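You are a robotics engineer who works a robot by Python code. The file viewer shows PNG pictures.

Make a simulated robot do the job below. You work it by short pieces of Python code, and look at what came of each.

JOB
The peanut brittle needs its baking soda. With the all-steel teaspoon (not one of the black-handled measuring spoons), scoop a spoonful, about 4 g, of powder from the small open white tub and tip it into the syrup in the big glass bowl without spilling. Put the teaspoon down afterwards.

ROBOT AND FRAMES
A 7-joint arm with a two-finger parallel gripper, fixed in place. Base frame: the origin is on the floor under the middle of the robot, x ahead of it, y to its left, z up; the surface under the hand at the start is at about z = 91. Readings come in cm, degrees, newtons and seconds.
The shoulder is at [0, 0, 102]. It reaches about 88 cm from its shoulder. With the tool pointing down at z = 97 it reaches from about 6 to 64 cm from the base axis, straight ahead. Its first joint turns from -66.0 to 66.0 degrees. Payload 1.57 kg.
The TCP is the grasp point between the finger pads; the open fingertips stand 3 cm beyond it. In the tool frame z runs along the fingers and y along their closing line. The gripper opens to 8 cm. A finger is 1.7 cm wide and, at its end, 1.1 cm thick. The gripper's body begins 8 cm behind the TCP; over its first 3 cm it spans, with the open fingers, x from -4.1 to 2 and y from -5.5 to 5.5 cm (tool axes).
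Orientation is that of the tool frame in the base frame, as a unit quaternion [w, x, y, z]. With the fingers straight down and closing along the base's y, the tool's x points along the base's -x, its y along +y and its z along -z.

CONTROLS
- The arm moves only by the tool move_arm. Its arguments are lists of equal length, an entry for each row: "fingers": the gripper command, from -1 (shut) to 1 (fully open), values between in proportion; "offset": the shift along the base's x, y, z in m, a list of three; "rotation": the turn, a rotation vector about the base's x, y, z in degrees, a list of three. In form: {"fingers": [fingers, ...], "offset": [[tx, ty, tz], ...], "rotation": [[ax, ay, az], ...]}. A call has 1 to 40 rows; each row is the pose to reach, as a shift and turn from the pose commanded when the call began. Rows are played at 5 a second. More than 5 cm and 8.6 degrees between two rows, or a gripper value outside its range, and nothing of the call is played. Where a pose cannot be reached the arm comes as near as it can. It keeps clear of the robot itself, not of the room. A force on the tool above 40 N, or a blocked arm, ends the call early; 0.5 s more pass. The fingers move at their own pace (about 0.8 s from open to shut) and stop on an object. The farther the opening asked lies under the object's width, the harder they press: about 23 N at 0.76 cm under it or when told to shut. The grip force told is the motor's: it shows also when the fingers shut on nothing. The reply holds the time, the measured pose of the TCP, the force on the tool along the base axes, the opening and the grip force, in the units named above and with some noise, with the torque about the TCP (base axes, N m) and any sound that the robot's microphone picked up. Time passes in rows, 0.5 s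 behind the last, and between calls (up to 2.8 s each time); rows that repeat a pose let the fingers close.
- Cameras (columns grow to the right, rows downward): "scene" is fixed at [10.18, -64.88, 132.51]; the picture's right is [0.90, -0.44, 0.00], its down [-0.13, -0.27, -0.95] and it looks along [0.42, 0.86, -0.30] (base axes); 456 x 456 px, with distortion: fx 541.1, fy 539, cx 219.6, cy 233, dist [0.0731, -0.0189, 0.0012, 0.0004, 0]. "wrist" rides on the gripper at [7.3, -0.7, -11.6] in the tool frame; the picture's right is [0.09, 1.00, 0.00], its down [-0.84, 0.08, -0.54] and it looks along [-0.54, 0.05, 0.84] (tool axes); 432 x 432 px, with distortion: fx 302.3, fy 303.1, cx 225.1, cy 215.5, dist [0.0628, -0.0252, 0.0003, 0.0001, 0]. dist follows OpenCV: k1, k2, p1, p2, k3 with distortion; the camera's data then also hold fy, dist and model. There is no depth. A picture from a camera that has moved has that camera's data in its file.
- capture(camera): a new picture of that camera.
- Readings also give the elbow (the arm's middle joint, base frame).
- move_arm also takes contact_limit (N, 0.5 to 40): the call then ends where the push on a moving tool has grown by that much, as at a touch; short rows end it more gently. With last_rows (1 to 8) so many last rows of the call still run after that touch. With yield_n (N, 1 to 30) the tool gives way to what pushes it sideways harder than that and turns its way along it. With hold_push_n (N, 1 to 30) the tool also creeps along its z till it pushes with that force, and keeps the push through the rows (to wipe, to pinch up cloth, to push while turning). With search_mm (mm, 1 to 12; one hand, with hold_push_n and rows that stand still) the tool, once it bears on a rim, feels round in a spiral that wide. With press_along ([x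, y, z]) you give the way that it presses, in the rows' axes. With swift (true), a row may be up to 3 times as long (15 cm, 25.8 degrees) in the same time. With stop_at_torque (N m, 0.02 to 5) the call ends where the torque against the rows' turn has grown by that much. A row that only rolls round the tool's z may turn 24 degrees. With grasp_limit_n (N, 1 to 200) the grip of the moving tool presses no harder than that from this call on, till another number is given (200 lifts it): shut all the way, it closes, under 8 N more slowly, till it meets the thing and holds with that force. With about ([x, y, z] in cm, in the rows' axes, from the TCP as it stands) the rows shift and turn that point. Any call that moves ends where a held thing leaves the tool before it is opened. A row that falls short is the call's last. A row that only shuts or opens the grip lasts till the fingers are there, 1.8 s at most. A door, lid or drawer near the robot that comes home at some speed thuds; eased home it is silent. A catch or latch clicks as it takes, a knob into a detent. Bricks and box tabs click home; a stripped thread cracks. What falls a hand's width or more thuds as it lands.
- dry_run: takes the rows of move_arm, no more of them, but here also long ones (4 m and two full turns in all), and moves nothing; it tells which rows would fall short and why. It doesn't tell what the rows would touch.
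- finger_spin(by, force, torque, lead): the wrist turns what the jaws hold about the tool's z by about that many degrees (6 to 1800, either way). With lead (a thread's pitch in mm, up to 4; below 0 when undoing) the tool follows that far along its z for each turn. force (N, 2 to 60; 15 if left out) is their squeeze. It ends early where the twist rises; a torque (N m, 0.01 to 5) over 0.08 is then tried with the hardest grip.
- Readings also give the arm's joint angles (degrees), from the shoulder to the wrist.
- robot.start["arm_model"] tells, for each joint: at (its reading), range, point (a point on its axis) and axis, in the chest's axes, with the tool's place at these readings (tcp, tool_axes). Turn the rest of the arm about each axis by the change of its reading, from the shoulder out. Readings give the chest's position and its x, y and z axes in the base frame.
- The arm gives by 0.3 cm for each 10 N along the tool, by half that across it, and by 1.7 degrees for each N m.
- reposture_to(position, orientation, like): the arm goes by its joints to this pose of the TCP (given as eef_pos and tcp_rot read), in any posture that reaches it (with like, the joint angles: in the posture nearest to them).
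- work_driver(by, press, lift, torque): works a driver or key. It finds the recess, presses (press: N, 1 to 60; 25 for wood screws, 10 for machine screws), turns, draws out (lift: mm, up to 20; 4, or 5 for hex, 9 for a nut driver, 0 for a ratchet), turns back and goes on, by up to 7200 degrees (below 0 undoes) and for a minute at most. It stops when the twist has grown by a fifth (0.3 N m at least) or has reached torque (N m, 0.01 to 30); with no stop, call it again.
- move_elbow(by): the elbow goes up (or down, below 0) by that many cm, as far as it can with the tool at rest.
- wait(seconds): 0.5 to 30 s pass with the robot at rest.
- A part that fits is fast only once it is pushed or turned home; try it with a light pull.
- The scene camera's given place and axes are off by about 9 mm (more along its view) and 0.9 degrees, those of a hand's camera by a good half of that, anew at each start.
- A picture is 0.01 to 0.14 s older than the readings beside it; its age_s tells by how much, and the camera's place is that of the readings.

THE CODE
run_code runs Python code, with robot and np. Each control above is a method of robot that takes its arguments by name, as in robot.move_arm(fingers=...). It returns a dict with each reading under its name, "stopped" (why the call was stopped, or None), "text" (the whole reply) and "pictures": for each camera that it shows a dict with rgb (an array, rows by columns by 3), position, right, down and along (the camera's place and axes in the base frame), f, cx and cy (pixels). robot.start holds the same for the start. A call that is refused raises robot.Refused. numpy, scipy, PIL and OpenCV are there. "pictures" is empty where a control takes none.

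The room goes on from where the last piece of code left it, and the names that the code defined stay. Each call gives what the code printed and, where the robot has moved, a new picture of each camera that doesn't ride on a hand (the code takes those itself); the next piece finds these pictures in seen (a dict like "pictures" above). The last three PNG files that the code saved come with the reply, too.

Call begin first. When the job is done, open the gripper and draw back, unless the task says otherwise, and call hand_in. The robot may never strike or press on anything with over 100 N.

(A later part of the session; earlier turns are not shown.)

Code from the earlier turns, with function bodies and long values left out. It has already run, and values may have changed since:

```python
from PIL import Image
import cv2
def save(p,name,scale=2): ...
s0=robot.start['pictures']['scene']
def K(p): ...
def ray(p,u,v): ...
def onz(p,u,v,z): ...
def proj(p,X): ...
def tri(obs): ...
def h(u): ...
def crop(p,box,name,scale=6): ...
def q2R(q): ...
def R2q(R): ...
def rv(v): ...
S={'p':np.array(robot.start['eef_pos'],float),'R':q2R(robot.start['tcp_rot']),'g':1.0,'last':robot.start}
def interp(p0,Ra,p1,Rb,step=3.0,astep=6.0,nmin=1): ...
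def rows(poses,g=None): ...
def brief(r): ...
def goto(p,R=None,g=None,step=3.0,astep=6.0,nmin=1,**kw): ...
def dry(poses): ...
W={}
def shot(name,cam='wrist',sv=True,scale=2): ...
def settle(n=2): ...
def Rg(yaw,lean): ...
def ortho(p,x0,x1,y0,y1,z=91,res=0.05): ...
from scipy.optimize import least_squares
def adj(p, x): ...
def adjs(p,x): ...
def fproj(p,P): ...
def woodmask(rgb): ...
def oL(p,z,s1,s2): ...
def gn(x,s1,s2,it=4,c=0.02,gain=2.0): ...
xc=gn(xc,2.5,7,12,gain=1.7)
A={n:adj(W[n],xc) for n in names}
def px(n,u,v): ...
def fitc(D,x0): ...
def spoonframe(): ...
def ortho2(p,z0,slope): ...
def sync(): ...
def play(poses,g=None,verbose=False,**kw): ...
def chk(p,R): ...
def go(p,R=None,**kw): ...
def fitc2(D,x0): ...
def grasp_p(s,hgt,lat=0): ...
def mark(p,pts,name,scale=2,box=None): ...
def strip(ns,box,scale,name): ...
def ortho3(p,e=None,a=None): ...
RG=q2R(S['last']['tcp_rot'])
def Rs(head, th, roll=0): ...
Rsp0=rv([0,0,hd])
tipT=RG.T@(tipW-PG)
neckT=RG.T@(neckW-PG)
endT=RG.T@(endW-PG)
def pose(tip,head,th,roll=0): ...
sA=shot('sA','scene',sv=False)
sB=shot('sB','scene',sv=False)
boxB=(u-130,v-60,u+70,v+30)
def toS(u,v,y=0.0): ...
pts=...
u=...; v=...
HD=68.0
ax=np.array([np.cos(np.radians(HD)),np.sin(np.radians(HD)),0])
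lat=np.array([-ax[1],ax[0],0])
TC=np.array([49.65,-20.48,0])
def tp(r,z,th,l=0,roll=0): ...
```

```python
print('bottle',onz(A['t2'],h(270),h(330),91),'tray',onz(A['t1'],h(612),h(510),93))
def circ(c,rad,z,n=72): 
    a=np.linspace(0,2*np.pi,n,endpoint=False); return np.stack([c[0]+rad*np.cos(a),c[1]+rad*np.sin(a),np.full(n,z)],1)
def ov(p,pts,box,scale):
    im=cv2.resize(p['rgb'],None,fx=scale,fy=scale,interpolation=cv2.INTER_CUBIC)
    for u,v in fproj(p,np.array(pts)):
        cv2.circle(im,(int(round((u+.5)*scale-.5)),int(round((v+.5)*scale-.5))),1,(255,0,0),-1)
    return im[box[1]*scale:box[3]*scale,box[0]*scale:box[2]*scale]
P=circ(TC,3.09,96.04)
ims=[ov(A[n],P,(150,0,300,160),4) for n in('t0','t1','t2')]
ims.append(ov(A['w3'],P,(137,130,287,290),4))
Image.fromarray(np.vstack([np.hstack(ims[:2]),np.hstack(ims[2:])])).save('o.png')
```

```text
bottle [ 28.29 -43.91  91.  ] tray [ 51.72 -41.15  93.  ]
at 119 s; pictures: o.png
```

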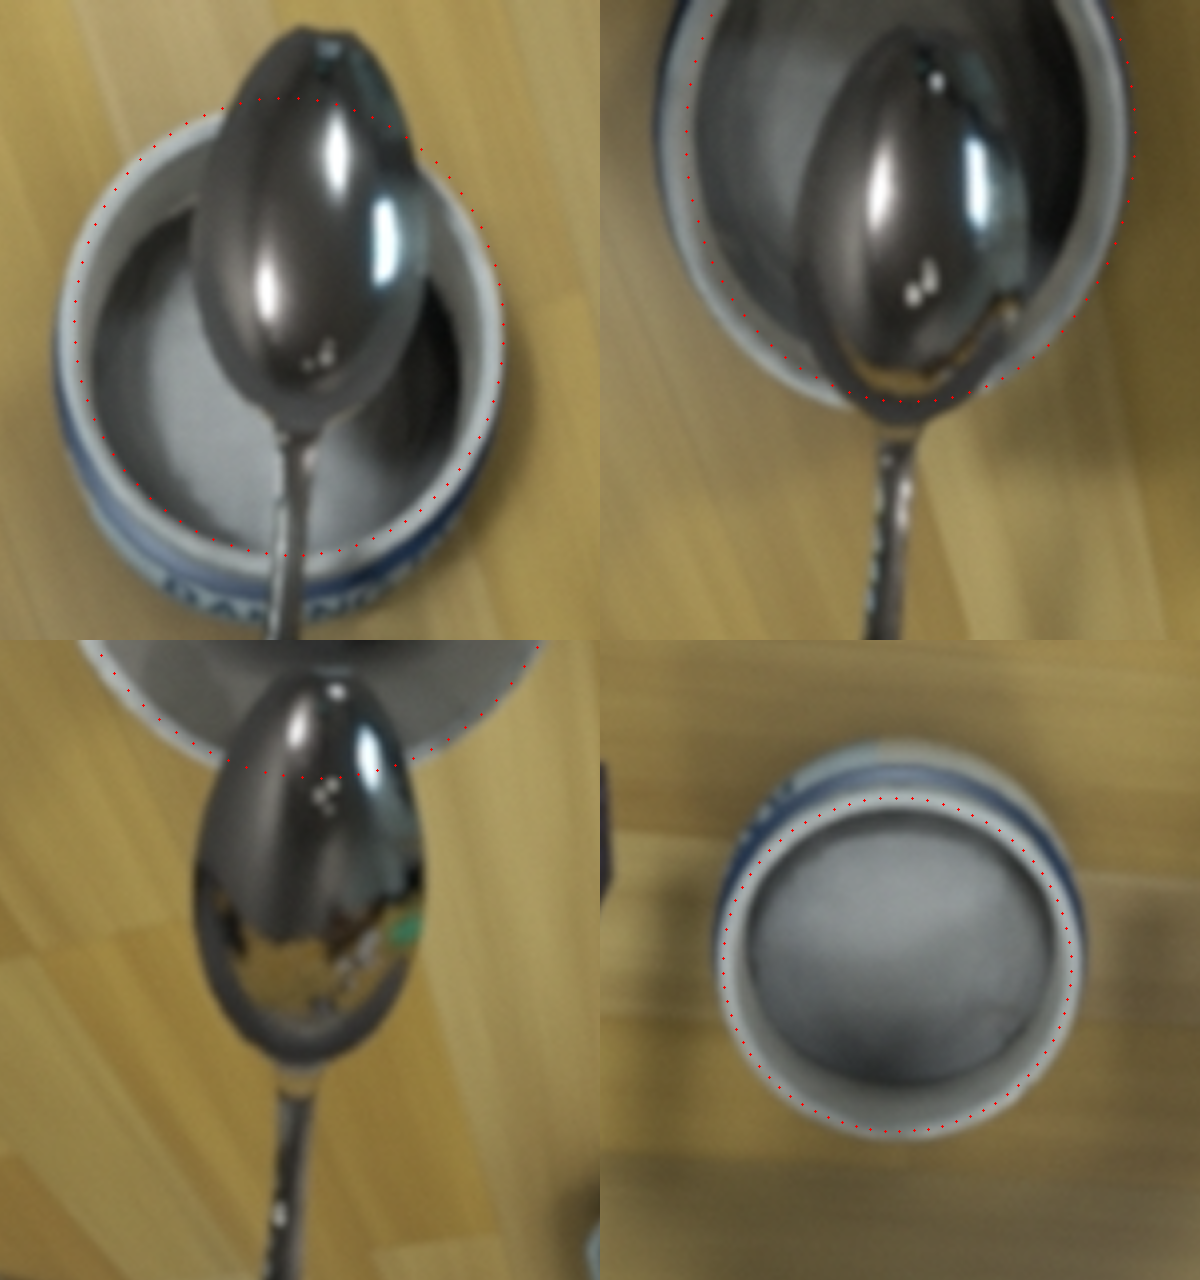

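```python
def px2(k,u,v):
    o={'t0':(0,0),'t1':(600,0),'t2':(0,640)}[k]; return (150+(u-o[0]+.5)/4-.5,(v-o[1]+.5)/4-.5)
D={'t0':[(66,330),(98,200),(200,122),(470,225),(492,330),(455,475),(350,555),(230,558),(115,480)],
   't1':[(672,130),(690,30),(700,275),(790,385),(1030,362),(1100,255),(1119,130),(1105,30)],
   't2':[(90,645),(140,712),(200,755),(450,743),(505,690),(533,650)]}
def f(x,keys=('t0','t1','t2')):
    e=[]
    for n in keys:
        for u,v in D[n]:
            P=onz(A[n],*px2(n,u,v),x[2]); e.append(np.hypot(P[0]-x[0],P[1]-x[1])-x[3])
    return np.array(e)
s=least_squares(f,[49.6,-20.5,96,3.1]); print(s.x,np.abs(s.fun).max())
for k in D:
    s2=least_squares(lambda y:f([y[0],y[1],96.04,y[2]],(k,)),[49.6,-20.5,3.1]); print(k,s2.x,np.abs(s2.fun).max())
# scene camera check of rim height: outer silhouettes
sc=seen['scene']; crop(sc,(295,310,390,435),'a.png',8)
```

```text
[ 49.48 -20.54  95.97   3.13] 0.11641463893379278
t0 [ 49.49 -20.55   3.11] 0.05238299583950079
t1 [ 49.42 -20.54   3.13] 0.05755142878624753
t2 [ 49.56 -20.62   3.05] 0.01011859840802698
at 119 s; pictures: a.png
```

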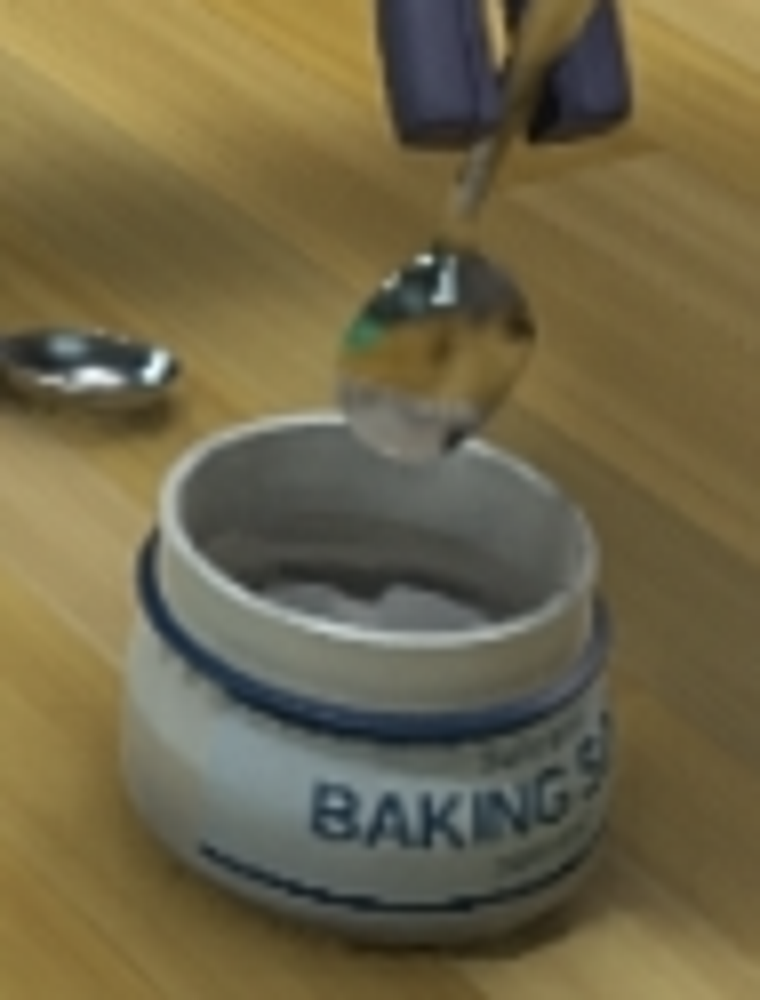

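```python
TC=np.array([49.48,-20.55,0])
# calibrate the scene camera from points known through the hand
def c8(u,v): return (295+(u+.5)/8-.5,310+(v+.5)/8-.5)
t2=W['t2']
obs=[(sA['tcp']+sA['R']@tipT,(178+(808+.5)/5-.5,295+(203+.5)/5-.5)),
     (sA['tcp']+sA['R']@neckT,(178+(570+.5)/5-.5,295+(228+.5)/5-.5)),
     (sA['tcp']+sA['R']@endT,(178+(38+.5)/5-.5,295+(421+.5)/5-.5)),
     (sB['tcp']+sB['R']@tipT,(boxB[0]+(1021.5)/6-.5,boxB[1]+286/6-.5)),
     (sB['tcp']+sB['R']@neckT,(boxB[0]+(695.5)/6-.5,boxB[1]+297/6-.5)),
     (t2['tcp']+t2['R']@tipT,c8(412,464)),(t2['tcp']+t2['R']@neckT,c8(455,238)),
     (np.array([65.82,3.6,91.25]),(h(651),h(619))),
     (np.array([49.48,-20.55,96.0]),c8(380,526))]
def f(x):
    q=adjs(s0,x); return np.concatenate([(fproj(q,np.array([o[0] for o in obs]))-np.array([o[1] for o in obs])).ravel(),x[:3]/1.5,x[3:]/1.5])
s=least_squares(f,np.zeros(6)); xs_=s.x; print(xs_,s.fun)
SC=adjs(sc,xs_)
print('notch',tri([(SC,*c8(378,600)),(A['w5'],*px('w5',250,972))]))
for z in (92.5,93,93.5,94):
    P=onz(SC,*c8(378,600),z);Q=onz(A['w5'],*px('w5',250,972),z); print(z,P[:2]-TC[:2],Q[:2]-np.array([49.65,-20.48]))
im=ov(SC,np.vstack([circ(TC,3.12,96.0),circ(TC,3.0,94.2,36),circ(TC,3.0,93,36),circ(TC,3.6,91.05,36)]),(295,345,390,435),10)
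w=W['w5']['rgb'][35:175,132:272].astype(float); w=np.clip((w-20)/130,0,1)*255
Image.fromarray(im).save('a.png'); Image.fromarray(cv2.resize(w.astype(np.uint8),None,fx=6,fy=6,interpolation=cv2.INTER_CUBIC)).save('b.png')
```

```text
[ 0.45 -0.69 -1.18 -0.11 -0.81 -0.28] [-1.83 -1.89  2.07  2.54  0.09  0.57 -0.55 -0.55  0.3  -1.27 -1.59 -1.55
  1.51  2.34  1.02 -0.27 -0.89  0.07  0.3  -0.46 -0.78 -0.07 -0.54 -0.19]
notch (array([ 51.87, -17.95,  92.61]), [0.06, 0.06])
92.5 [2.54 2.69] [2.22 2.63]
93 [2.01 2.08] [2.02 2.37]
93.5 [1.48 1.46] [1.82 2.1 ]
94 [0.94 0.85] [1.61 1.83]
at 119 s; pictures: a.png, b.png
```

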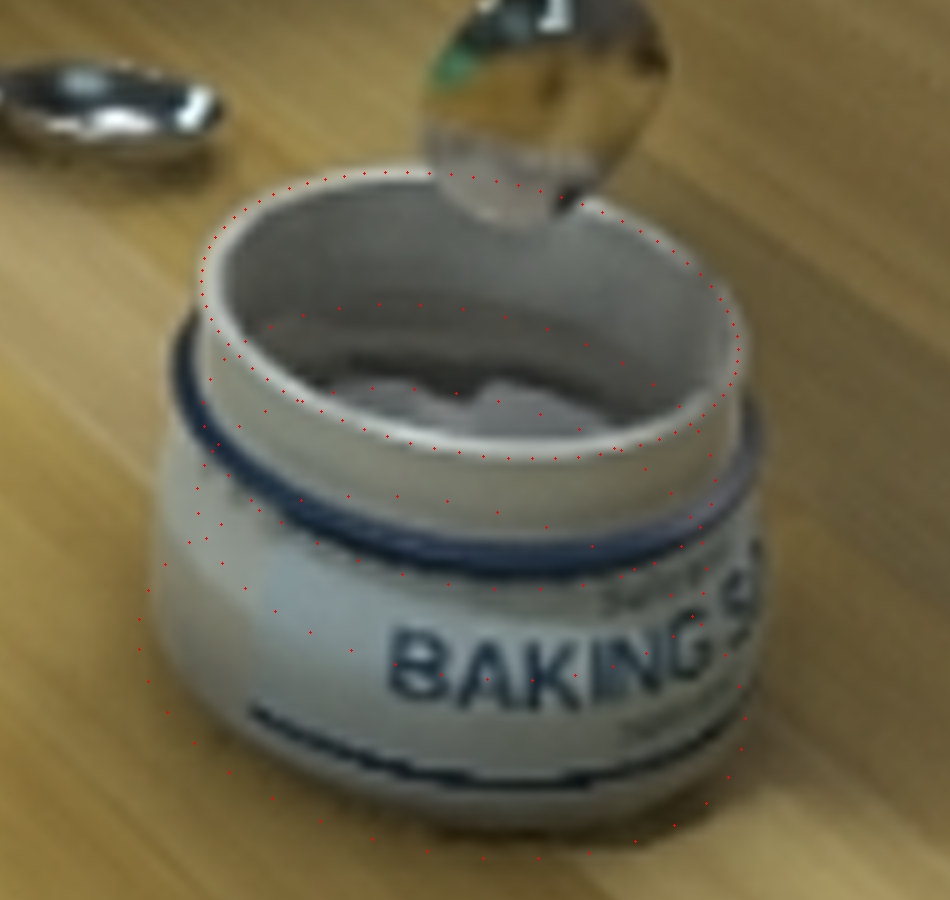

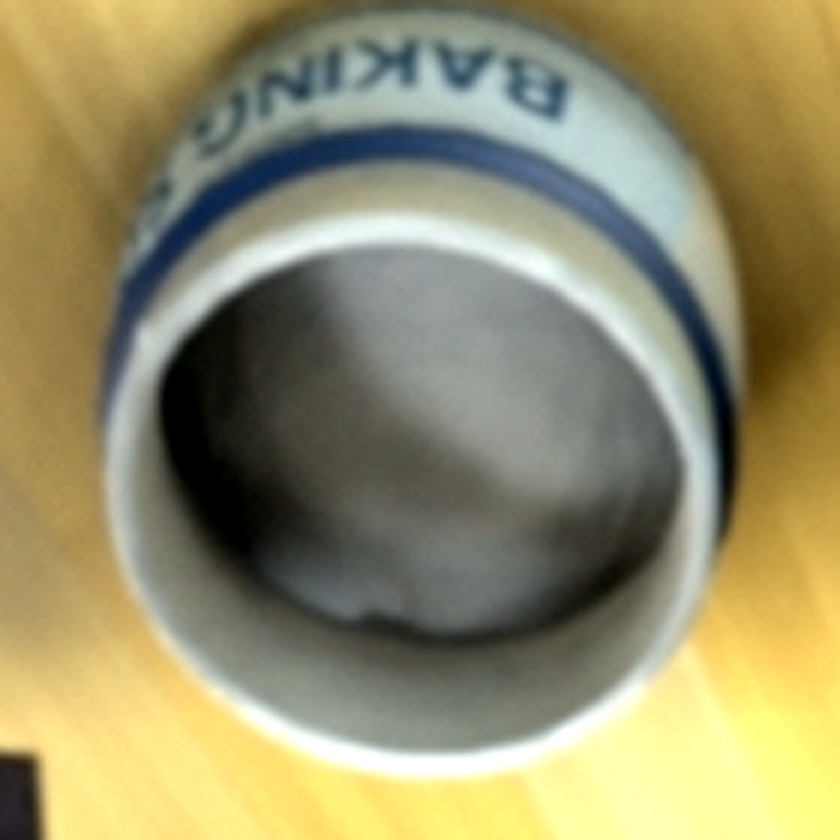

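```python
# spoon frame points: x along spoon (0 at tip), y lateral, z up (0 at tip)
xb=np.array([0,-0.35,-0.75,-1.25,-1.75,-2.25,-2.75,-3.25,-3.75,-4.2,-4.45])
hw=np.array([0.25,0.62,0.95,1.13,1.3,1.38,1.41,1.34,1.12,0.7,0.25])
zb=np.interp(-xb,[0,.35,.93,1.63,2.6,3.53,4.17,4.45],[-0.1,-.46,-.73,-.9,-.92,-.75,-.44,0])
SP=[]
for x in np.linspace(0,-4.45,30):
    w_=np.interp(-x,-xb,hw); z_=np.interp(-x,-xb,zb)
    for a in np.linspace(-np.pi/2,np.pi/2,11): SP.append((x,w_*np.sin(a),z_*np.cos(a)))
for x in np.linspace(-4.45,-13.7,60):
    z_=np.interp(-x,[4.45,5.05,6,7.08,9.35,11,12.6,13.7],[.15,.25,.11,-.07,-.53,-.88,-1,-.9])-0.12
    for y in(-.25,0,.25): SP.append((x,y,z_))
Mts=Rsp0.T@RG
for xt in np.linspace(-.85,.85,8):
    for y in np.linspace(-1.45,1.45,9):
        for zt in (3,2.5,2): SP.append(tuple(Mts@(np.array([xt,y,zt])-tipT)))
SP=np.array(SP)
RIN,ROUT,ZR=2.95,3.28,96.08
def clear(r,z,th,l=0,roll=0):
    P=SP@(rv([0,th,0])@rv([roll,0,0])).T+np.array([r,l,z])
    rad=np.hypot(P[:,0],P[:,1])
    dr=np.maximum(RIN-rad,rad-ROUT); dz=P[:,2]-ZR
    d=np.where((dr>0)&(dz>0),np.hypot(dr,dz),np.maximum(dr,dz))
    return d.min(),P[:,2].min()
for z in (91.7,92.2,92.7,93.2,93.7,94.2,94.7,95.2,95.7,96.2,96.7):
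    o=[]
    for th in range(0,85,5):
        ok=[r for r in np.arange(-2.5,2.91,0.05) if clear(r,z,th)[0]>=0.2]
        if ok: o.append('%d:[%.2f,%.2f]'%(th,min(ok),max(ok)))
    print(z,' '.join(o))
print([round(clear(0,0,th)[1],2) for th in range(0,80,10)])
```

```text
91.7 45:[1.90,2.70] 50:[1.00,2.70] 55:[0.30,2.70] 60:[-0.30,2.70] 65:[-0.55,2.70] 70:[-0.85,2.70] 75:[-1.10,2.70] 80:[-1.35,2.70]
92.2 40:[2.10,2.70] 45:[1.20,2.70] 50:[0.45,2.70] 55:[-0.00,2.70] 60:[-0.30,2.70] 65:[-0.55,2.70] 70:[-0.85,2.70] 75:[-1.10,2.70] 80:[-1.35,2.70]
92.7 35:[2.35,2.70] 40:[1.30,2.70] 45:[0.60,2.70] 50:[0.25,2.70] 55:[-0.00,2.70] 60:[-0.30,2.70] 65:[-0.55,2.70] 70:[-0.85,2.70] 75:[-1.10,2.70] 80:[-1.35,2.70]
93.2 30:[2.55,2.70] 35:[1.30,2.70] 40:[0.75,2.70] 45:[0.50,2.70] 50:[0.25,2.70] 55:[-0.05,2.70] 60:[-0.30,2.70] 65:[-0.60,2.70] 70:[-0.85,2.70] 75:[-1.10,2.70] 80:[-1.35,2.70]
93.7 30:[1.40,2.70] 35:[0.95,2.70] 40:[0.70,2.70] 45:[0.45,2.70] 50:[0.15,2.70] 55:[-0.15,2.70] 60:[-0.40,2.70] 65:[-0.70,2.70] 70:[-0.95,2.70] 75:[-1.15,2.70] 80:[-1.40,2.70]
94.2 25:[1.40,2.70] 30:[1.10,2.70] 35:[0.85,2.70] 40:[0.55,2.70] 45:[0.25,2.70] 50:[-0.05,2.70] 55:[-0.35,2.70] 60:[-0.60,2.70] 65:[-0.85,2.70] 70:[-1.05,2.70] 75:[-1.30,2.70] 80:[-1.45,2.70]
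94.7 20:[1.40,2.70] 25:[1.20,2.70] 30:[0.90,2.70] 35:[0.55,2.70] 40:[0.25,2.70] 45:[-0.05,2.70] 50:[-0.35,2.70] 55:[-0.60,2.70] 60:[-0.85,2.70] 65:[-1.05,2.70] 70:[-1.25,2.70] 75:[-1.45,2.70] 80:[-1.60,2.70]
95.2 15:[1.50,2.70] 20:[1.25,2.70] 25:[0.90,2.70] 30:[0.50,2.70] 35:[0.15,2.70] 40:[-0.20,2.70] 45:[-0.50,2.70] 50:[-0.75,2.70] 55:[-0.95,2.70] 60:[-1.15,2.70] 65:[-1.35,2.70] 70:[-1.50,2.70] 75:[-1.65,2.70] 80:[-1.80,2.70]
95.7 10:[1.50,2.70] 15:[1.20,2.70] 20:[0.75,2.70] 25:[0.35,2.70] 30:[-0.10,2.70] 35:[-0.45,2.70] 40:[-0.75,2.70] 45:[-1.00,2.70] 50:[-1.25,2.70] 55:[-1.45,2.70] 60:[-1.65,2.70] 65:[-1.80,2.70] 70:[-1.90,2.70] 75:[-2.00,2.70] 80:[-2.10,2.70]
96.2 0:[1.80,2.10] 5:[1.45,2.75] 10:[1.00,2.75] 15:[0.50,2.75] 20:[-0.05,2.75] 25:[-0.60,2.75] 30:[-0.95,2.75] 35:[-1.35,2.75] 40:[-1.65,2.75] 45:[-1.95,2.75] 50:[-2.10,2.75] 55:[-2.25,2.75] 60:[-2.30,2.75] 65:[-2.50,2.75] 70:[-2.50,2.75] 75:[-2.50,2.75] 80:[-2.50,2.75]
96.7 0:[1.25,2.90] 5:[0.65,2.90] 10:[-0.15,2.90] 15:[-2.50,2.90] 20:[-2.50,2.90] 25:[-2.50,2.90] 30:[-2.50,2.90] 35:[-2.50,2.90] 40:[-2.50,2.90] 45:[-2.50,2.90] 50:[-2.50,2.90] 55:[-2.50,2.90] 60:[-2.50,2.90] 65:[-2.50,2.90] 70:[-2.50,2.90] 75:[-2.50,2.90] 80:[-2.50,2.90]
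[np.float64(-1.12), np.float64(-0.58), np.float64(-0.35), np.float64(-0.21), np.float64(-0.12), np.float64(-0.06), np.float64(-0.05), np.float64(-0.03)]
at 119 s; pictures: none, as the robot has not moved
```

```python
def tipnow(r=None):
    r=r or S['last']; P=np.array(r['eef_pos'])+q2R(r['tcp_rot'])@tipT
    d=P-TC; return np.array([d@ax,d@lat,P[2]])
r=go(*tp(-0.6,97,70),step=1,astep=3)
ns=[]
for z in (94.2,93.4,92.9,92.4):
    r=go(*tp(-0.6,z,70),step=0.4); settle(2); print('tip',tipnow(),S['last'].get('mean force'))
    n='d%d'%len(ns); ns.append(n); A[n]=adj(shot(n,sv=False),xc)
def grid(ns,box,scale,name,cols=2):
    ims=[cv2.resize(W[n]['rgb'][box[1]:box[3],box[0]:box[2]],None,fx=scale,fy=scale,interpolation=cv2.INTER_CUBIC) for n in ns]
    while len(ims)%cols: ims.append(np.zeros_like(ims[0]))
    Image.fromarray(np.vstack([np.hstack(ims[i:i+cols]) for i in range(0,len(ims),cols)])).save(name)
grid(ns,(150,0,305,130),4,'o.png')
```

```text
t 119.9 pos [48.75, -22.14, 106.43] err [ 0.07  0.17 -0.18] [-0.14  0.04  0.27] F [-0.4, -0.7, -0.6] T [0.0, 0.0, 0.0] w 0.62 gf 23.0 J [8.4, 35.5, 10.2, 60.4, -42.1, 86.5, 111.4] stopped None
t 121.6 pos [48.75, -22.07, 103.83] err [0.07 0.24 0.02] [-0.05 -0.02  0.39] F [0.3, 0.5, -0.4] T [0.04, 0.0, -0.01] w 0.62 gf 22.8 J [8.5, 35.9, 12.3, 62.1, -42.4, 83.3, 114.2] stopped None
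t 122.1 pos [48.76, -22.07, 103.86] err [0.08 0.24 0.05] [-0.05 -0.02  0.39] F [0.1, 0.0, 0.4] T [0.01, 0.02, -0.01] w 0.62 gf 22.6 J [8.5, 35.8, 12.3, 62.1, -42.4, 83.3, 114.2] stopped None
tip [-0.36  0.02 94.25] [0.51, 0.59, -0.46]
t 122.8 pos [48.75, -22.34, 103.02] err [ 0.07 -0.03  0.01] [-0.15 -0.02  0.13] F [0.3, -0.6, 0.1] T [-0.03, 0.0, 0.0] w 0.62 gf 23.0 J [8.5, 35.8, 12.9, 62.7, -42.5, 82.5, 115.0] stopped None
t 123.3 pos [48.73, -22.35, 103.02] err [ 0.05 -0.04  0.01] [-0.2   0.13  0.25] F [-0.7, 0.6, -0.5] T [-0.03, 0.03, 0.0] w 0.62 gf 23.1 J [8.5, 35.8, 12.9, 62.7, -42.5, 82.5, 115.0] stopped None
tip [-0.66 -0.05 93.41] [-0.09, -0.01, -0.1]
t 124.0 pos [48.7, -22.32, 102.47] err [ 0.02 -0.01 -0.04] [-0.23 -0.02  0.31] F [0.2, -1.0, 0.2] T [0.0, 0.0, -0.02] w 0.62 gf 22.7 J [8.6, 35.8, 13.3, 63.0, -42.6, 81.8, 115.5] stopped None
t 124.5 pos [48.7, -22.31, 102.47] err [ 0.02 -0.   -0.04] [-0.06  0.04  0.09] F [0.7, 0.2, 0.2] T [0.0, -0.01, 0.05] w 0.62 gf 22.6 J [8.6, 35.8, 13.3, 63.0, -42.6, 81.8, 115.5] stopped None
tip [-0.61 -0.01 92.86] [-0.09, 0.04, -0.09]
t 125.2 pos [48.65, -22.2, 102.03] err [-0.03  0.11  0.02] [-0.05 -0.02  0.39] F [-0.1, 0.4, 0.7] T [0.01, 0.02, 0.01] w 0.62 gf 22.9 J [8.5, 36.0, 13.6, 63.2, -42.6, 81.4, 116.0] stopped None
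t 125.7 pos [48.66, -22.18, 101.99] err [-0.02  0.13 -0.02] [-0.14  0.04  0.27] F [0.3, -1.1, 0.6] T [0.01, 0.02, 0.02] w 0.62 gf 22.9 J [8.5, 36.0, 13.7, 63.2, -42.6, 81.4, 116.0] stopped None
tip [-0.52  0.07 92.38] [0.43, -0.31, 0.26]
at 126 s; pictures: scene, o.png
```

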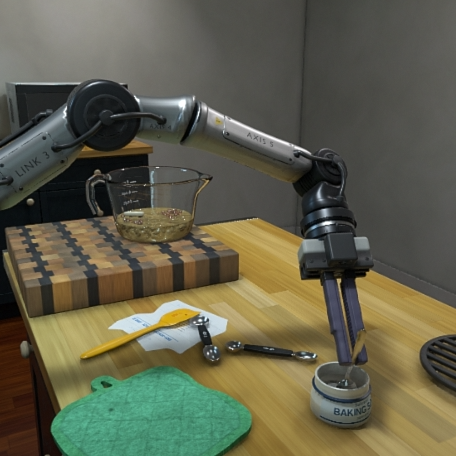

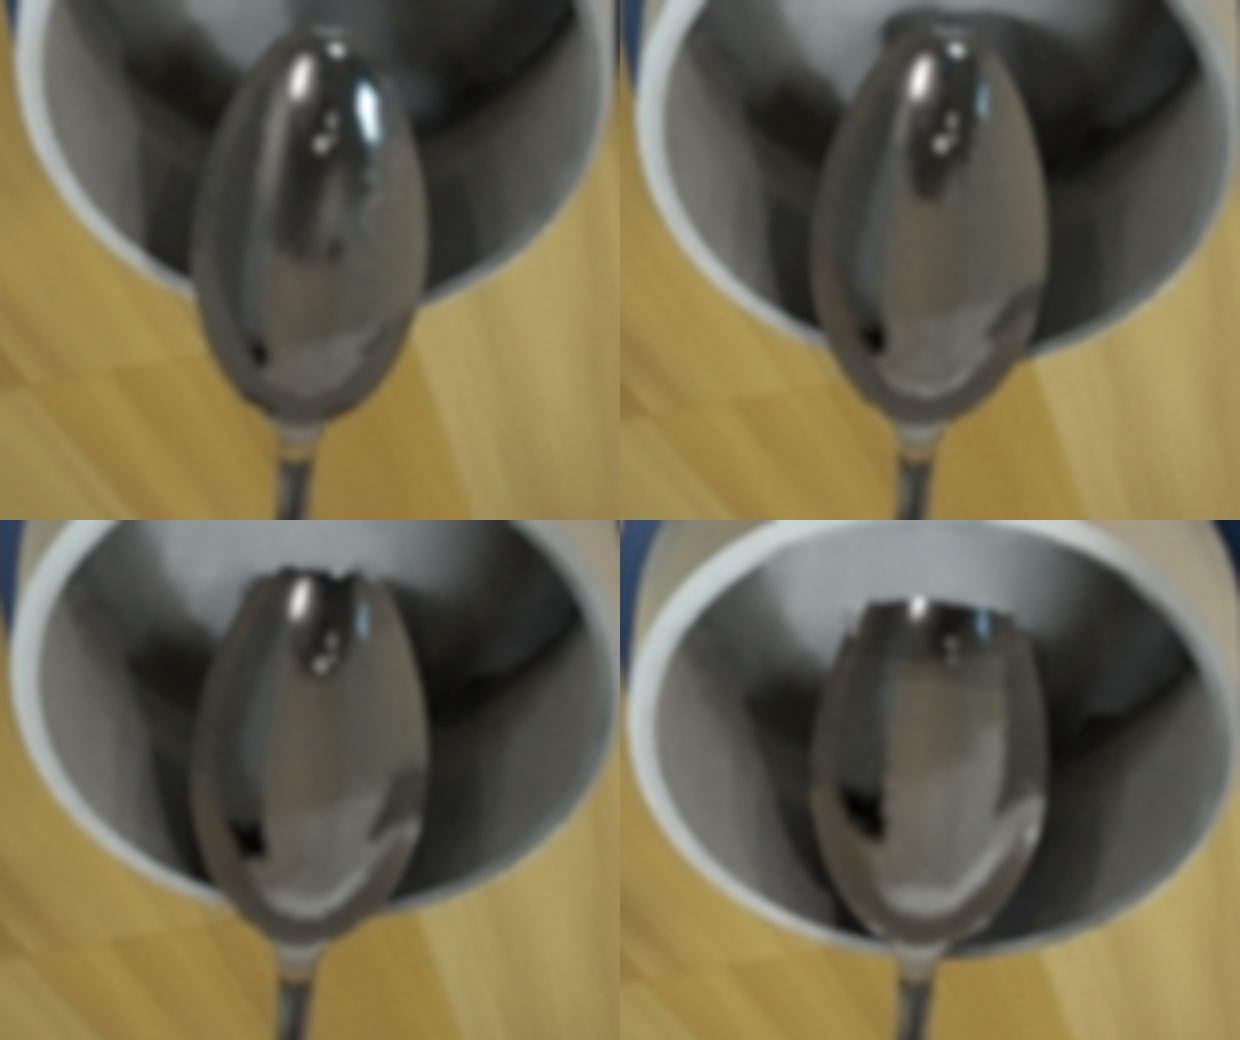

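```python
ns=[]
for z in (92.1,91.9,91.75,91.6):
    r=goto(*tp(-0.6,z,70),step=0.08,contact_limit=2.0)
    bad=r['bad']
    r=robot.wait(seconds=2); S['last']=r; print('tip',tipnow(),r['mean force'],r['ft_torque'],r['grip_width'])
    n='e%d'%len(ns); ns.append(n); A[n]=adj(shot(n,sv=False),xc)
    if bad or r['mean force'][2]>0.6: break
grid(ns,(150,0,305,130),4,'o.png')
```

```text
t 129.6 pos [48.72, -22.26, 101.73] err [0.04 0.05 0.02] [-0.15 -0.02  0.13] F [0.2, 0.0, -0.1] T [0.02, -0.01, 0.01] w 0.62 gf 23.1 J [8.5, 36.1, 13.8, 63.3, -42.6, 81.1, 116.3] stopped None
tip [-0.57 -0.02 92.12] [-0.01, 0.43, 0.21] [-0.01, -0.01, -0.02] 0.62
t 132.6 pos [48.8, -22.2, 101.48] err [ 0.12  0.11 -0.03] [-0.14  0.04  0.27] F [-0.3, -0.3, 0.0] T [0.01, -0.04, 0.02] w 0.62 gf 23.8 J [8.5, 36.2, 14.0, 63.4, -42.7, 80.9, 116.5] stopped None
tip [-0.48 -0.05 91.88] [0.15, 0.28, 0.11] [0.04, -0.03, -0.02] 0.62
t 135.2 pos [48.64, -22.22, 101.39] err [-0.04  0.09  0.03] [-0.15 -0.02  0.13] F [1.0, 1.1, -0.4] T [0.06, -0.01, 0.05] w 0.62 gf 23.0 J [8.5, 36.2, 14.0, 63.4, -42.7, 80.8, 116.6] stopped None
tip [-0.56  0.06 91.77] [0.25, 0.06, 0.4] [-0.03, -0.02, -0.01] 0.62
t 137.9 pos [48.64, -22.19, 101.22] err [-0.04  0.12  0.01] [-0.15 -0.02  0.13] F [-0.4, 0.6, 0.4] T [0.04, 0.01, 0.03] w 0.62 gf 23.1 J [8.5, 36.1, 14.2, 63.7, -42.7, 80.5, 116.8] stopped None
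tip [-0.53  0.07 91.6 ] [0.25, 0.3, 0.56] [0.03, -0.01, -0.01] 0.62
at 140 s; pictures: scene, o.png
```

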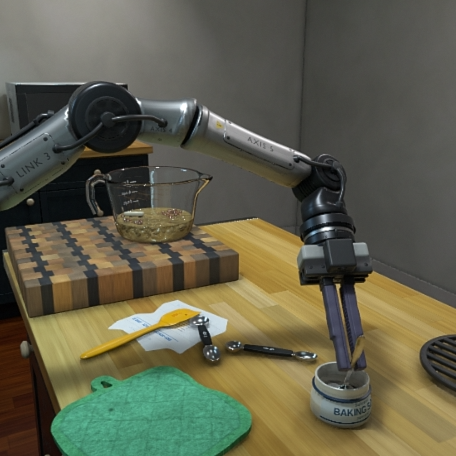

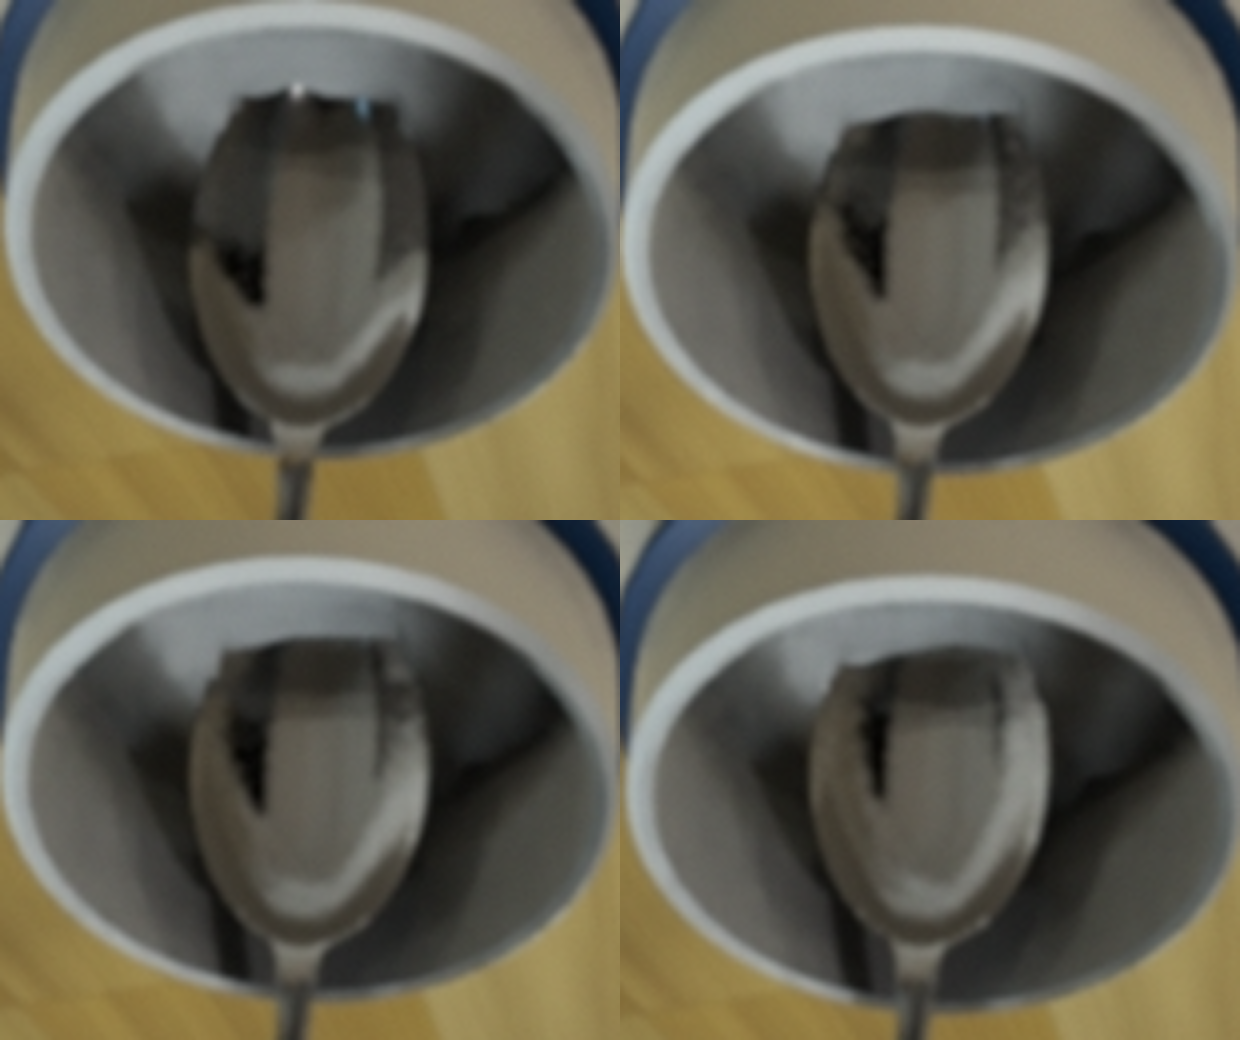

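```python
def path(wps,dstep=0.15,astep=1.5):
    out=[]
    for a,b in zip(wps[:-1],wps[1:]):
        a=np.array(a,float);b=np.array(b,float)
        n=int(max(1,np.ceil(np.hypot(*(b-a)[:2])/dstep),np.ceil(abs(b[2]-a[2])/astep)))
        for i in range(1,n+1): out.append(a+(b-a)*i/n)
    return out
def run(wps,dstep=0.15,astep=1.5,**kw):
    q=path(wps,dstep,astep); print('min clearance',round(min(clear(*x)[0] for x in q),2),'lowest',round(min(clear(*x)[1] for x in q),2),len(q))
    r=play([tp(*x) for x in q]+[tp(*q[-1])]*2,**kw); print('tip',tipnow(),r.get('mean force')); return r
ns=[]
def snap(pre):
    n=pre+str(len(ns)); ns.append(n); A[n]=adj(shot(n,sv=False),xc)
r=run([(-0.6,91.6,70),(0.3,91.7,60)]); snap('f')
r=run([(0.3,91.7,60),(1.3,91.72,51)]); snap('f')
grid(ns,(150,0,305,130),4,'o.png')
```

```text
min clearance 0.51 lowest 91.58 7
t 144.7 pos [48.45, -23.09, 100.85] err [ 0.05 -0.09 -0.08] [-0.16 -0.27  0.26] F [0.4, -0.8, 1.1] T [0.01, 0.0, 0.02] w 0.62 gf 23.6 J [12.5, 33.8, 13.8, 64.5, -34.0, 75.6, 111.0] stopped None
tip [ 0.23 -0.11 91.62] [-0.06, -0.06, -0.06]
min clearance 0.52 lowest 91.65 7
t 146.6 pos [48.09, -23.38, 100.29] err [-0.16 -0.   -0.08] [-0.2  -0.08  0.03] F [0.3, -0.6, 0.5] T [0.04, 0.03, -0.01] w 0.62 gf 22.9 J [16.0, 32.6, 13.5, 65.1, -25.6, 72.3, 105.3] stopped None
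tip [ 1.21  0.13 91.62] [0.26, -0.03, -0.12]
at 147 s; pictures: scene, o.png
```

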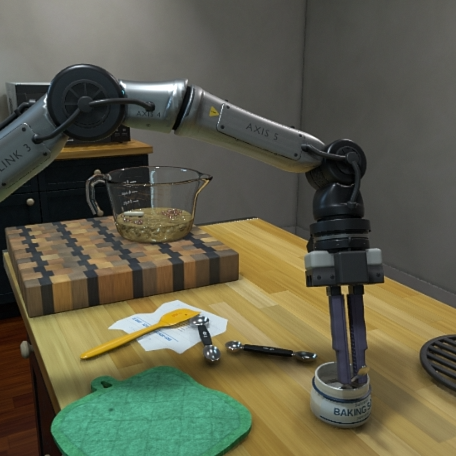

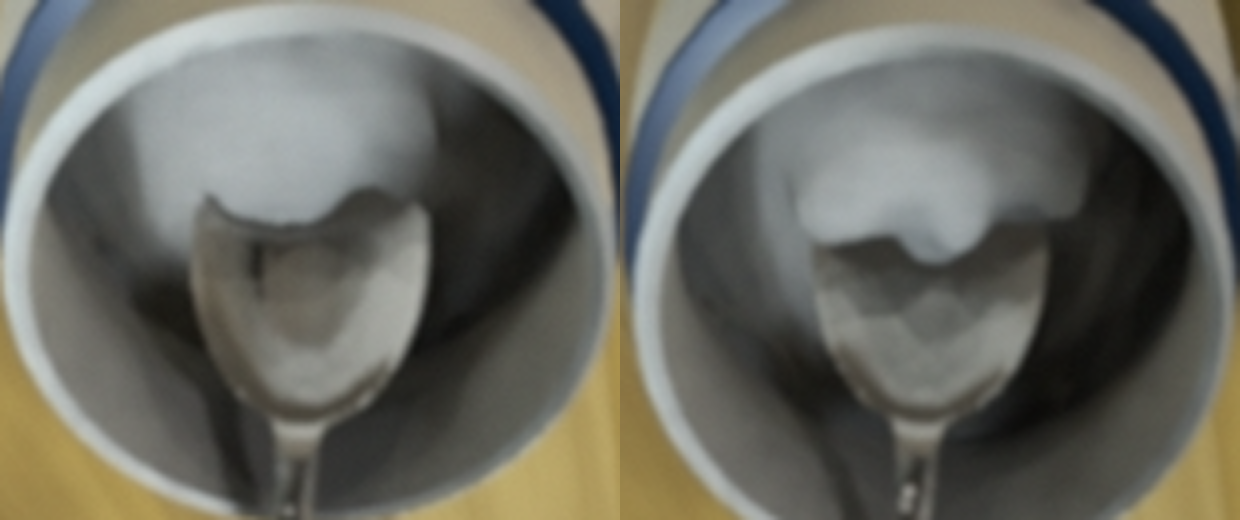

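```python
ns=[]
r=run([(1.3,91.72,51),(2.4,91.85,44.5)]); snap('i')
r=run([(2.4,91.85,44.5),(2.5,92.3,39.5),(2.5,92.8,35)],dstep=0.12); snap('i')
r=run([(2.5,92.8,35),(2.5,93.3,30.5),(2.5,93.8,25.5)],dstep=0.12); snap('i')
r=run([(2.5,93.8,25.5),(2.45,94.3,20.5),(2.45,94.8,15.5)],dstep=0.12); snap('i')
grid(ns,(150,0,305,130),4,'o.png')
```

```text
min clearance 0.54 lowest 91.67 8
t 151.5 pos [48.35, -23.21, 100.04] err [0.04 0.03 0.09] [-0.18 -0.18  0.14] F [0.0, -0.2, -0.5] T [0.0, 0.02, -0.02] w 0.62 gf 22.9 J [18.5, 32.2, 13.3, 65.1, -18.8, 70.6, 100.7] stopped None
tip [ 2.43 -0.05 91.93] [-0.39, -0.27, -0.43]
min clearance 0.37 lowest 91.87 9
t 153.8 pos [47.78, -24.25, 99.82] err [-0.09  0.07 -0.09] [-0.3   0.28  0.03] F [0.6, -0.3, -1.3] T [-0.04, 0.03, -0.02] w 0.62 gf 23.2 J [23.4, 32.2, 12.7, 64.6, -9.0, 69.8, 92.3] stopped None
tip [ 2.48  0.13 92.67] [0.13, 0.09, -0.46]
min clearance 0.3 lowest 92.73 10
t 156.3 pos [47.53, -25.33, 99.78] err [ 0.07 -0.01  0.06] [-0.21 -0.03  0.16] F [-0.5, 1.2, -0.3] T [-0.02, 0.04, 0.0] w 0.62 gf 23.1 J [28.6, 32.9, 12.3, 63.7, 1.4, 70.4, 83.7] stopped None
tip [ 2.5  -0.05 93.83] [0.0, -0.08, -0.14]
min clearance 0.26 lowest 93.62 10
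t 158.9 pos [47.09, -26.19, 99.23] err [-0.01  0.03 -0.07] [-0.51 -0.26  0.09] F [0.0, 0.0, 0.1] T [-0.01, 0.01, 0.0] w 0.62 gf 22.4 J [33.7, 34.4, 12.3, 62.7, 11.7, 72.1, 75.4] stopped None
tip [ 2.44  0.   94.67] [0.21, 0.01, -0.53]
at 159 s; pictures: scene, o.png
```

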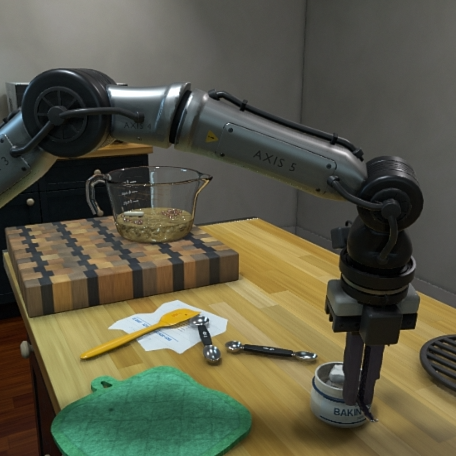

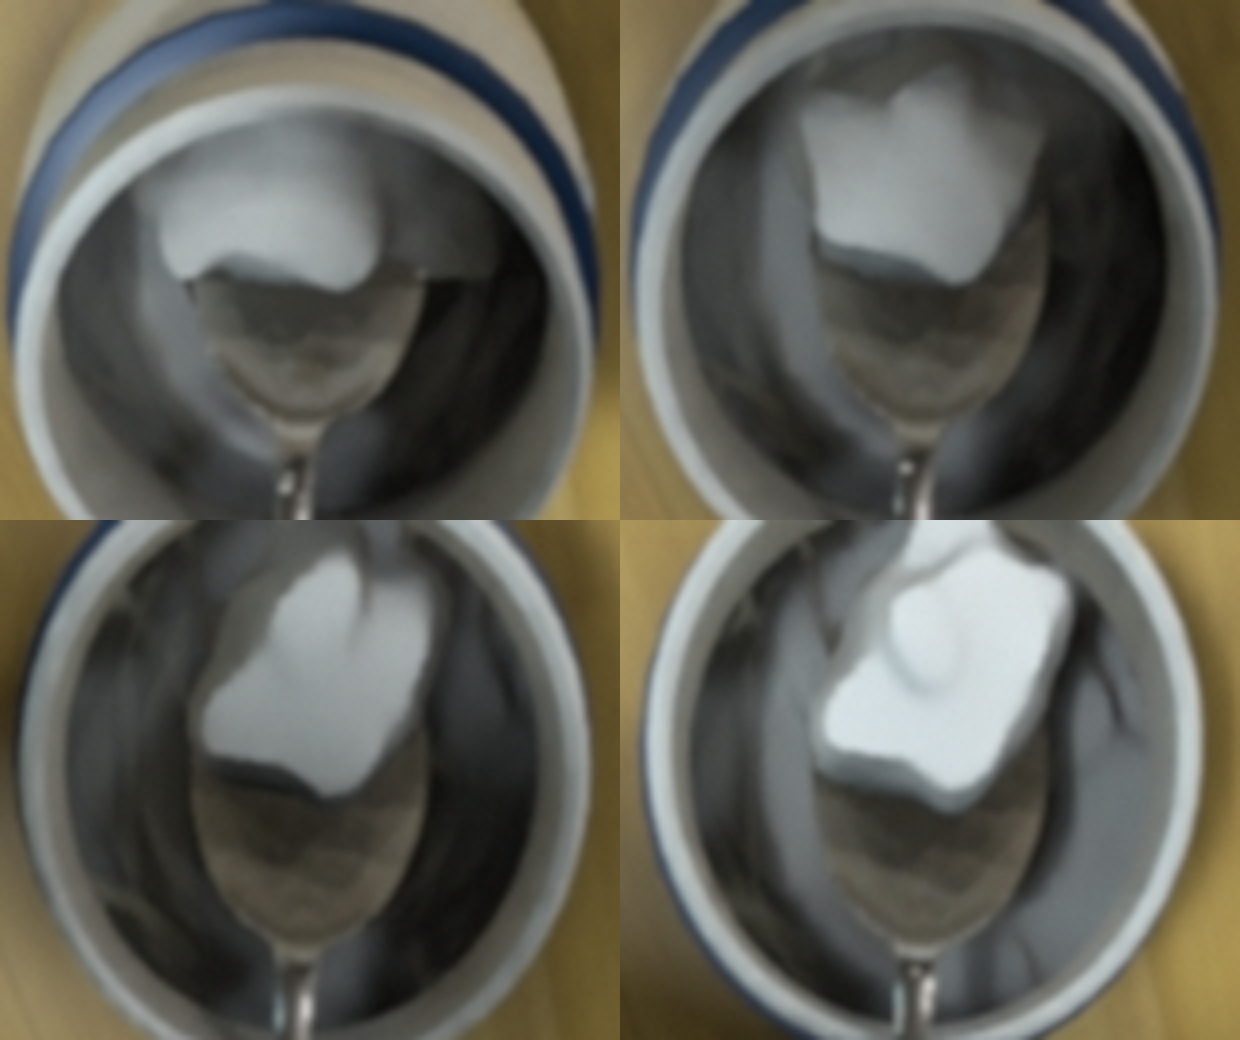

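```python
ns=[]
r=run([(2.45,94.8,15.5),(2.25,95.4,11),(2.15,96.0,6),(2.1,96.7,0)],dstep=0.12); snap('j')
s1=shot('s1','scene',sv=False)
r=run([(2.1,96.7,0),(2.1,97.6,0)],dstep=0.15); snap('j')
s2=shot('s2','scene',sv=False)
grid(ns,(150,0,305,130),4,'o.png')
grid(['s1','s2'],(300,330,390,430),7,'a.png')
```

```text
min clearance 0.29 lowest 94.44 18
t 163.2 pos [46.57, -27.34, 98.73] err [-0.07  0.03 -0.01] [-0.35 -0.57 -0.12] F [-0.2, 0.3, -1.2] T [-0.01, 0.04, -0.03] w 0.62 gf 22.9 J [40.6, 38.8, 11.9, 59.6, 26.3, 78.8, 65.1] stopped None
tip [ 2.09  0.03 96.67] [0.36, -0.23, 0.29]
min clearance 0.84 lowest 95.73 6
t 164.9 pos [46.61, -27.29, 99.65] err [-0.03  0.08  0.01] [-0.35 -0.57 -0.12] F [-0.4, 0.1, 0.4] T [0.0, 0.02, -0.03] w 0.62 gf 22.8 J [40.5, 38.6, 11.3, 59.1, 26.1, 80.0, 65.6] stopped None
tip [ 2.15  0.01 97.59] [0.01, -0.58, -0.56]
at 165 s; pictures: scene, o.png, a.png
```

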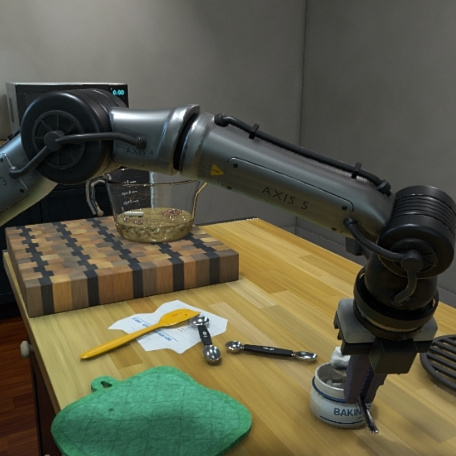

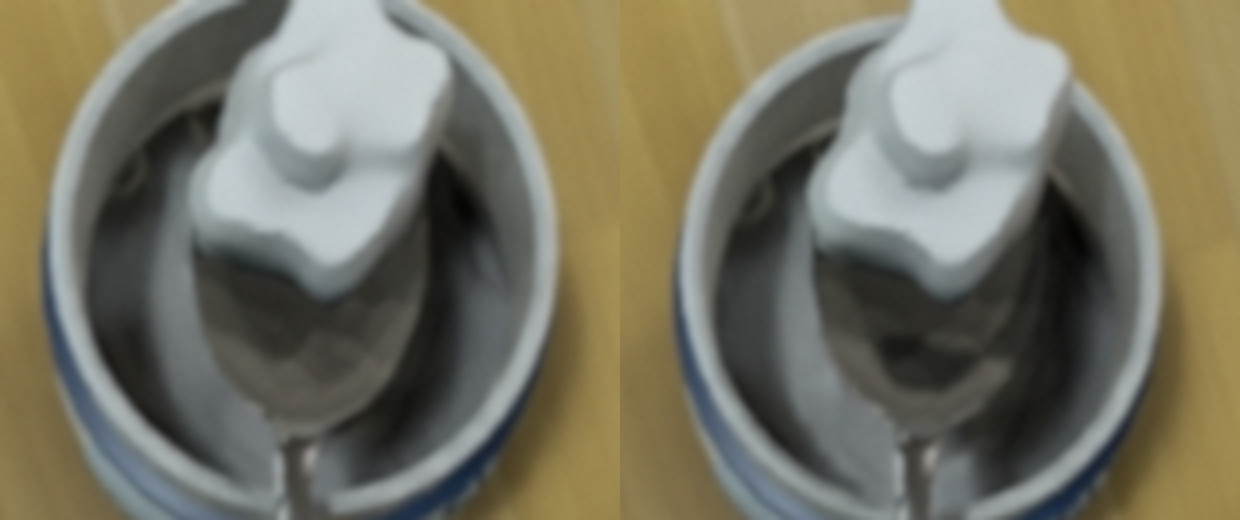

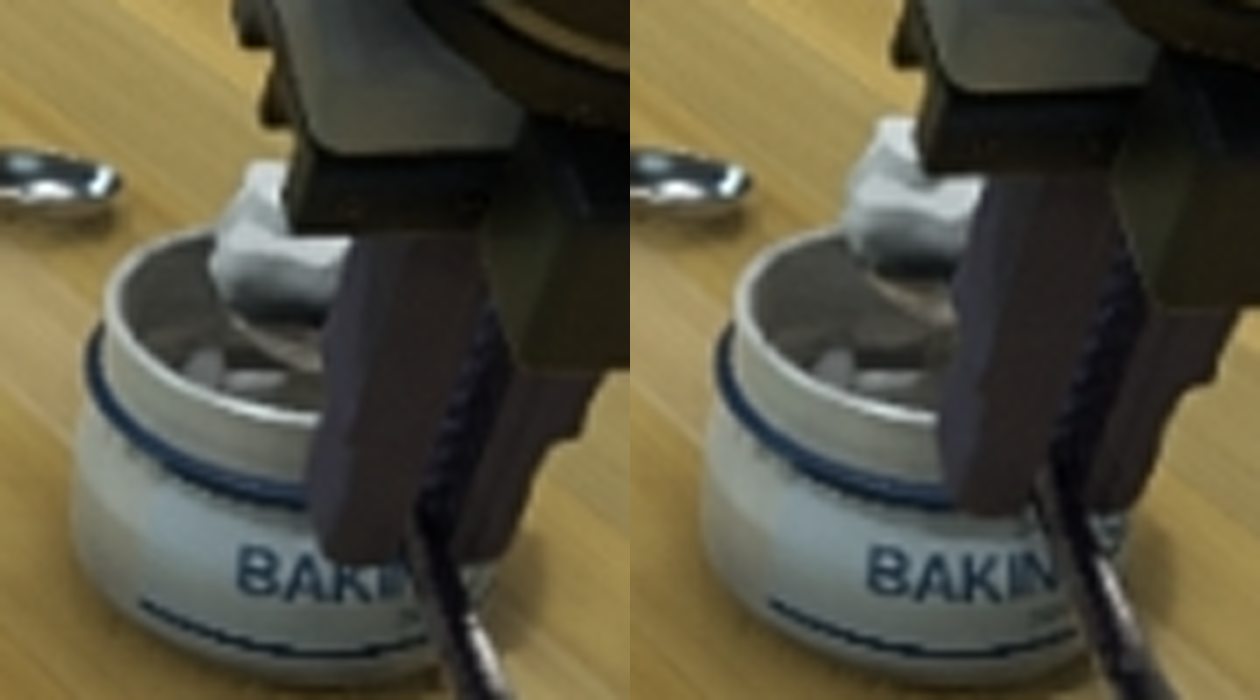

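```python
import time
def hp(head,r,z,th,roll=0):
    a=np.array([np.cos(np.radians(head)),np.sin(np.radians(head)),0]); return pose(TC+r*a+[0,0,z],head,th,roll)
def ease(n): 
    t=np.arange(1,n+1)/n; return t*t*(3-2*t)
def drychk(poses):
    idx=np.unique(np.linspace(0,len(poses)-1,min(len(poses),40)).astype(int))
    r=robot.dry_run(**rows([poses[i] for i in idx])); ok='every row is in reach' in r['text']
    if not ok: print(r['text'])
    return ok
t0=time.time()
r=run([(2.1,97.6,0),(1.4,97.7,-3)],dstep=0.1)
ps=[hp(68+(10-68)*e,1.4,97.7,-3) for e in ease(36)]
assert drychk(ps); play(ps); settle(2)
s3=shot('s3','scene',sv=False); A['k0']=adj(shot('k0',sv=False),xc)
ps=[hp(10+(-22-10)*e,1.4,97.7,-3) for e in ease(24)]
if drychk(ps): play(ps); settle(2)
s4=shot('s4','scene',sv=False); A['k1']=adj(shot('k1',sv=False),xc)
grid(['k0','k1'],(150,0,305,130),4,'o.png')
grid(['s3','s4'],(300,325,380,400),8,'a.png'); print(time.time()-t0)
```

```text
min clearance 0.98 lowest 95.92 8
t 167.0 pos [46.45, -28.12, 99.29] err [ 0.11 -0.02  0.05] [-0.22 -0.22 -0.09] F [0.0, -0.3, -0.3] T [0.0, 0.0, 0.02] w 0.62 gf 22.5 J [42.3, 40.7, 10.9, 57.5, 28.4, 82.1, 63.9] stopped None
tip [ 1.42 -0.13 97.73] [0.02, -0.13, 0.13]
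t 174.4 pos [41.4, -21.95, 99.18] err [-0.01 -0.06 -0.06] [-0.36  0.13  0.33] F [-0.2, 0.4, 0.1] T [-0.02, 0.0, -0.03] w 0.62 gf 22.9 J [37.5, 7.0, 24.2, 98.3, 38.2, 35.0, 104.3] stopped None
t 174.9 pos [41.41, -21.97, 99.19] err [-0.   -0.08 -0.05] [-0.36  0.13  0.33] F [-0.7, 0.7, 0.7] T [0.01, -0.01, 0.02] w 0.62 gf 22.4 J [37.5, 7.0, 24.2, 98.3, 38.2, 35.0, 104.3] stopped None
would fall short: row 23, 24 (row 23: joint 7 at its end (1 is at the shoulder); short by 0.4 cm and 2.0 degrees; another posture of the arm reaches the last pose)
20.527987003326416
at 175 s; pictures: scene, o.png, a.png
```

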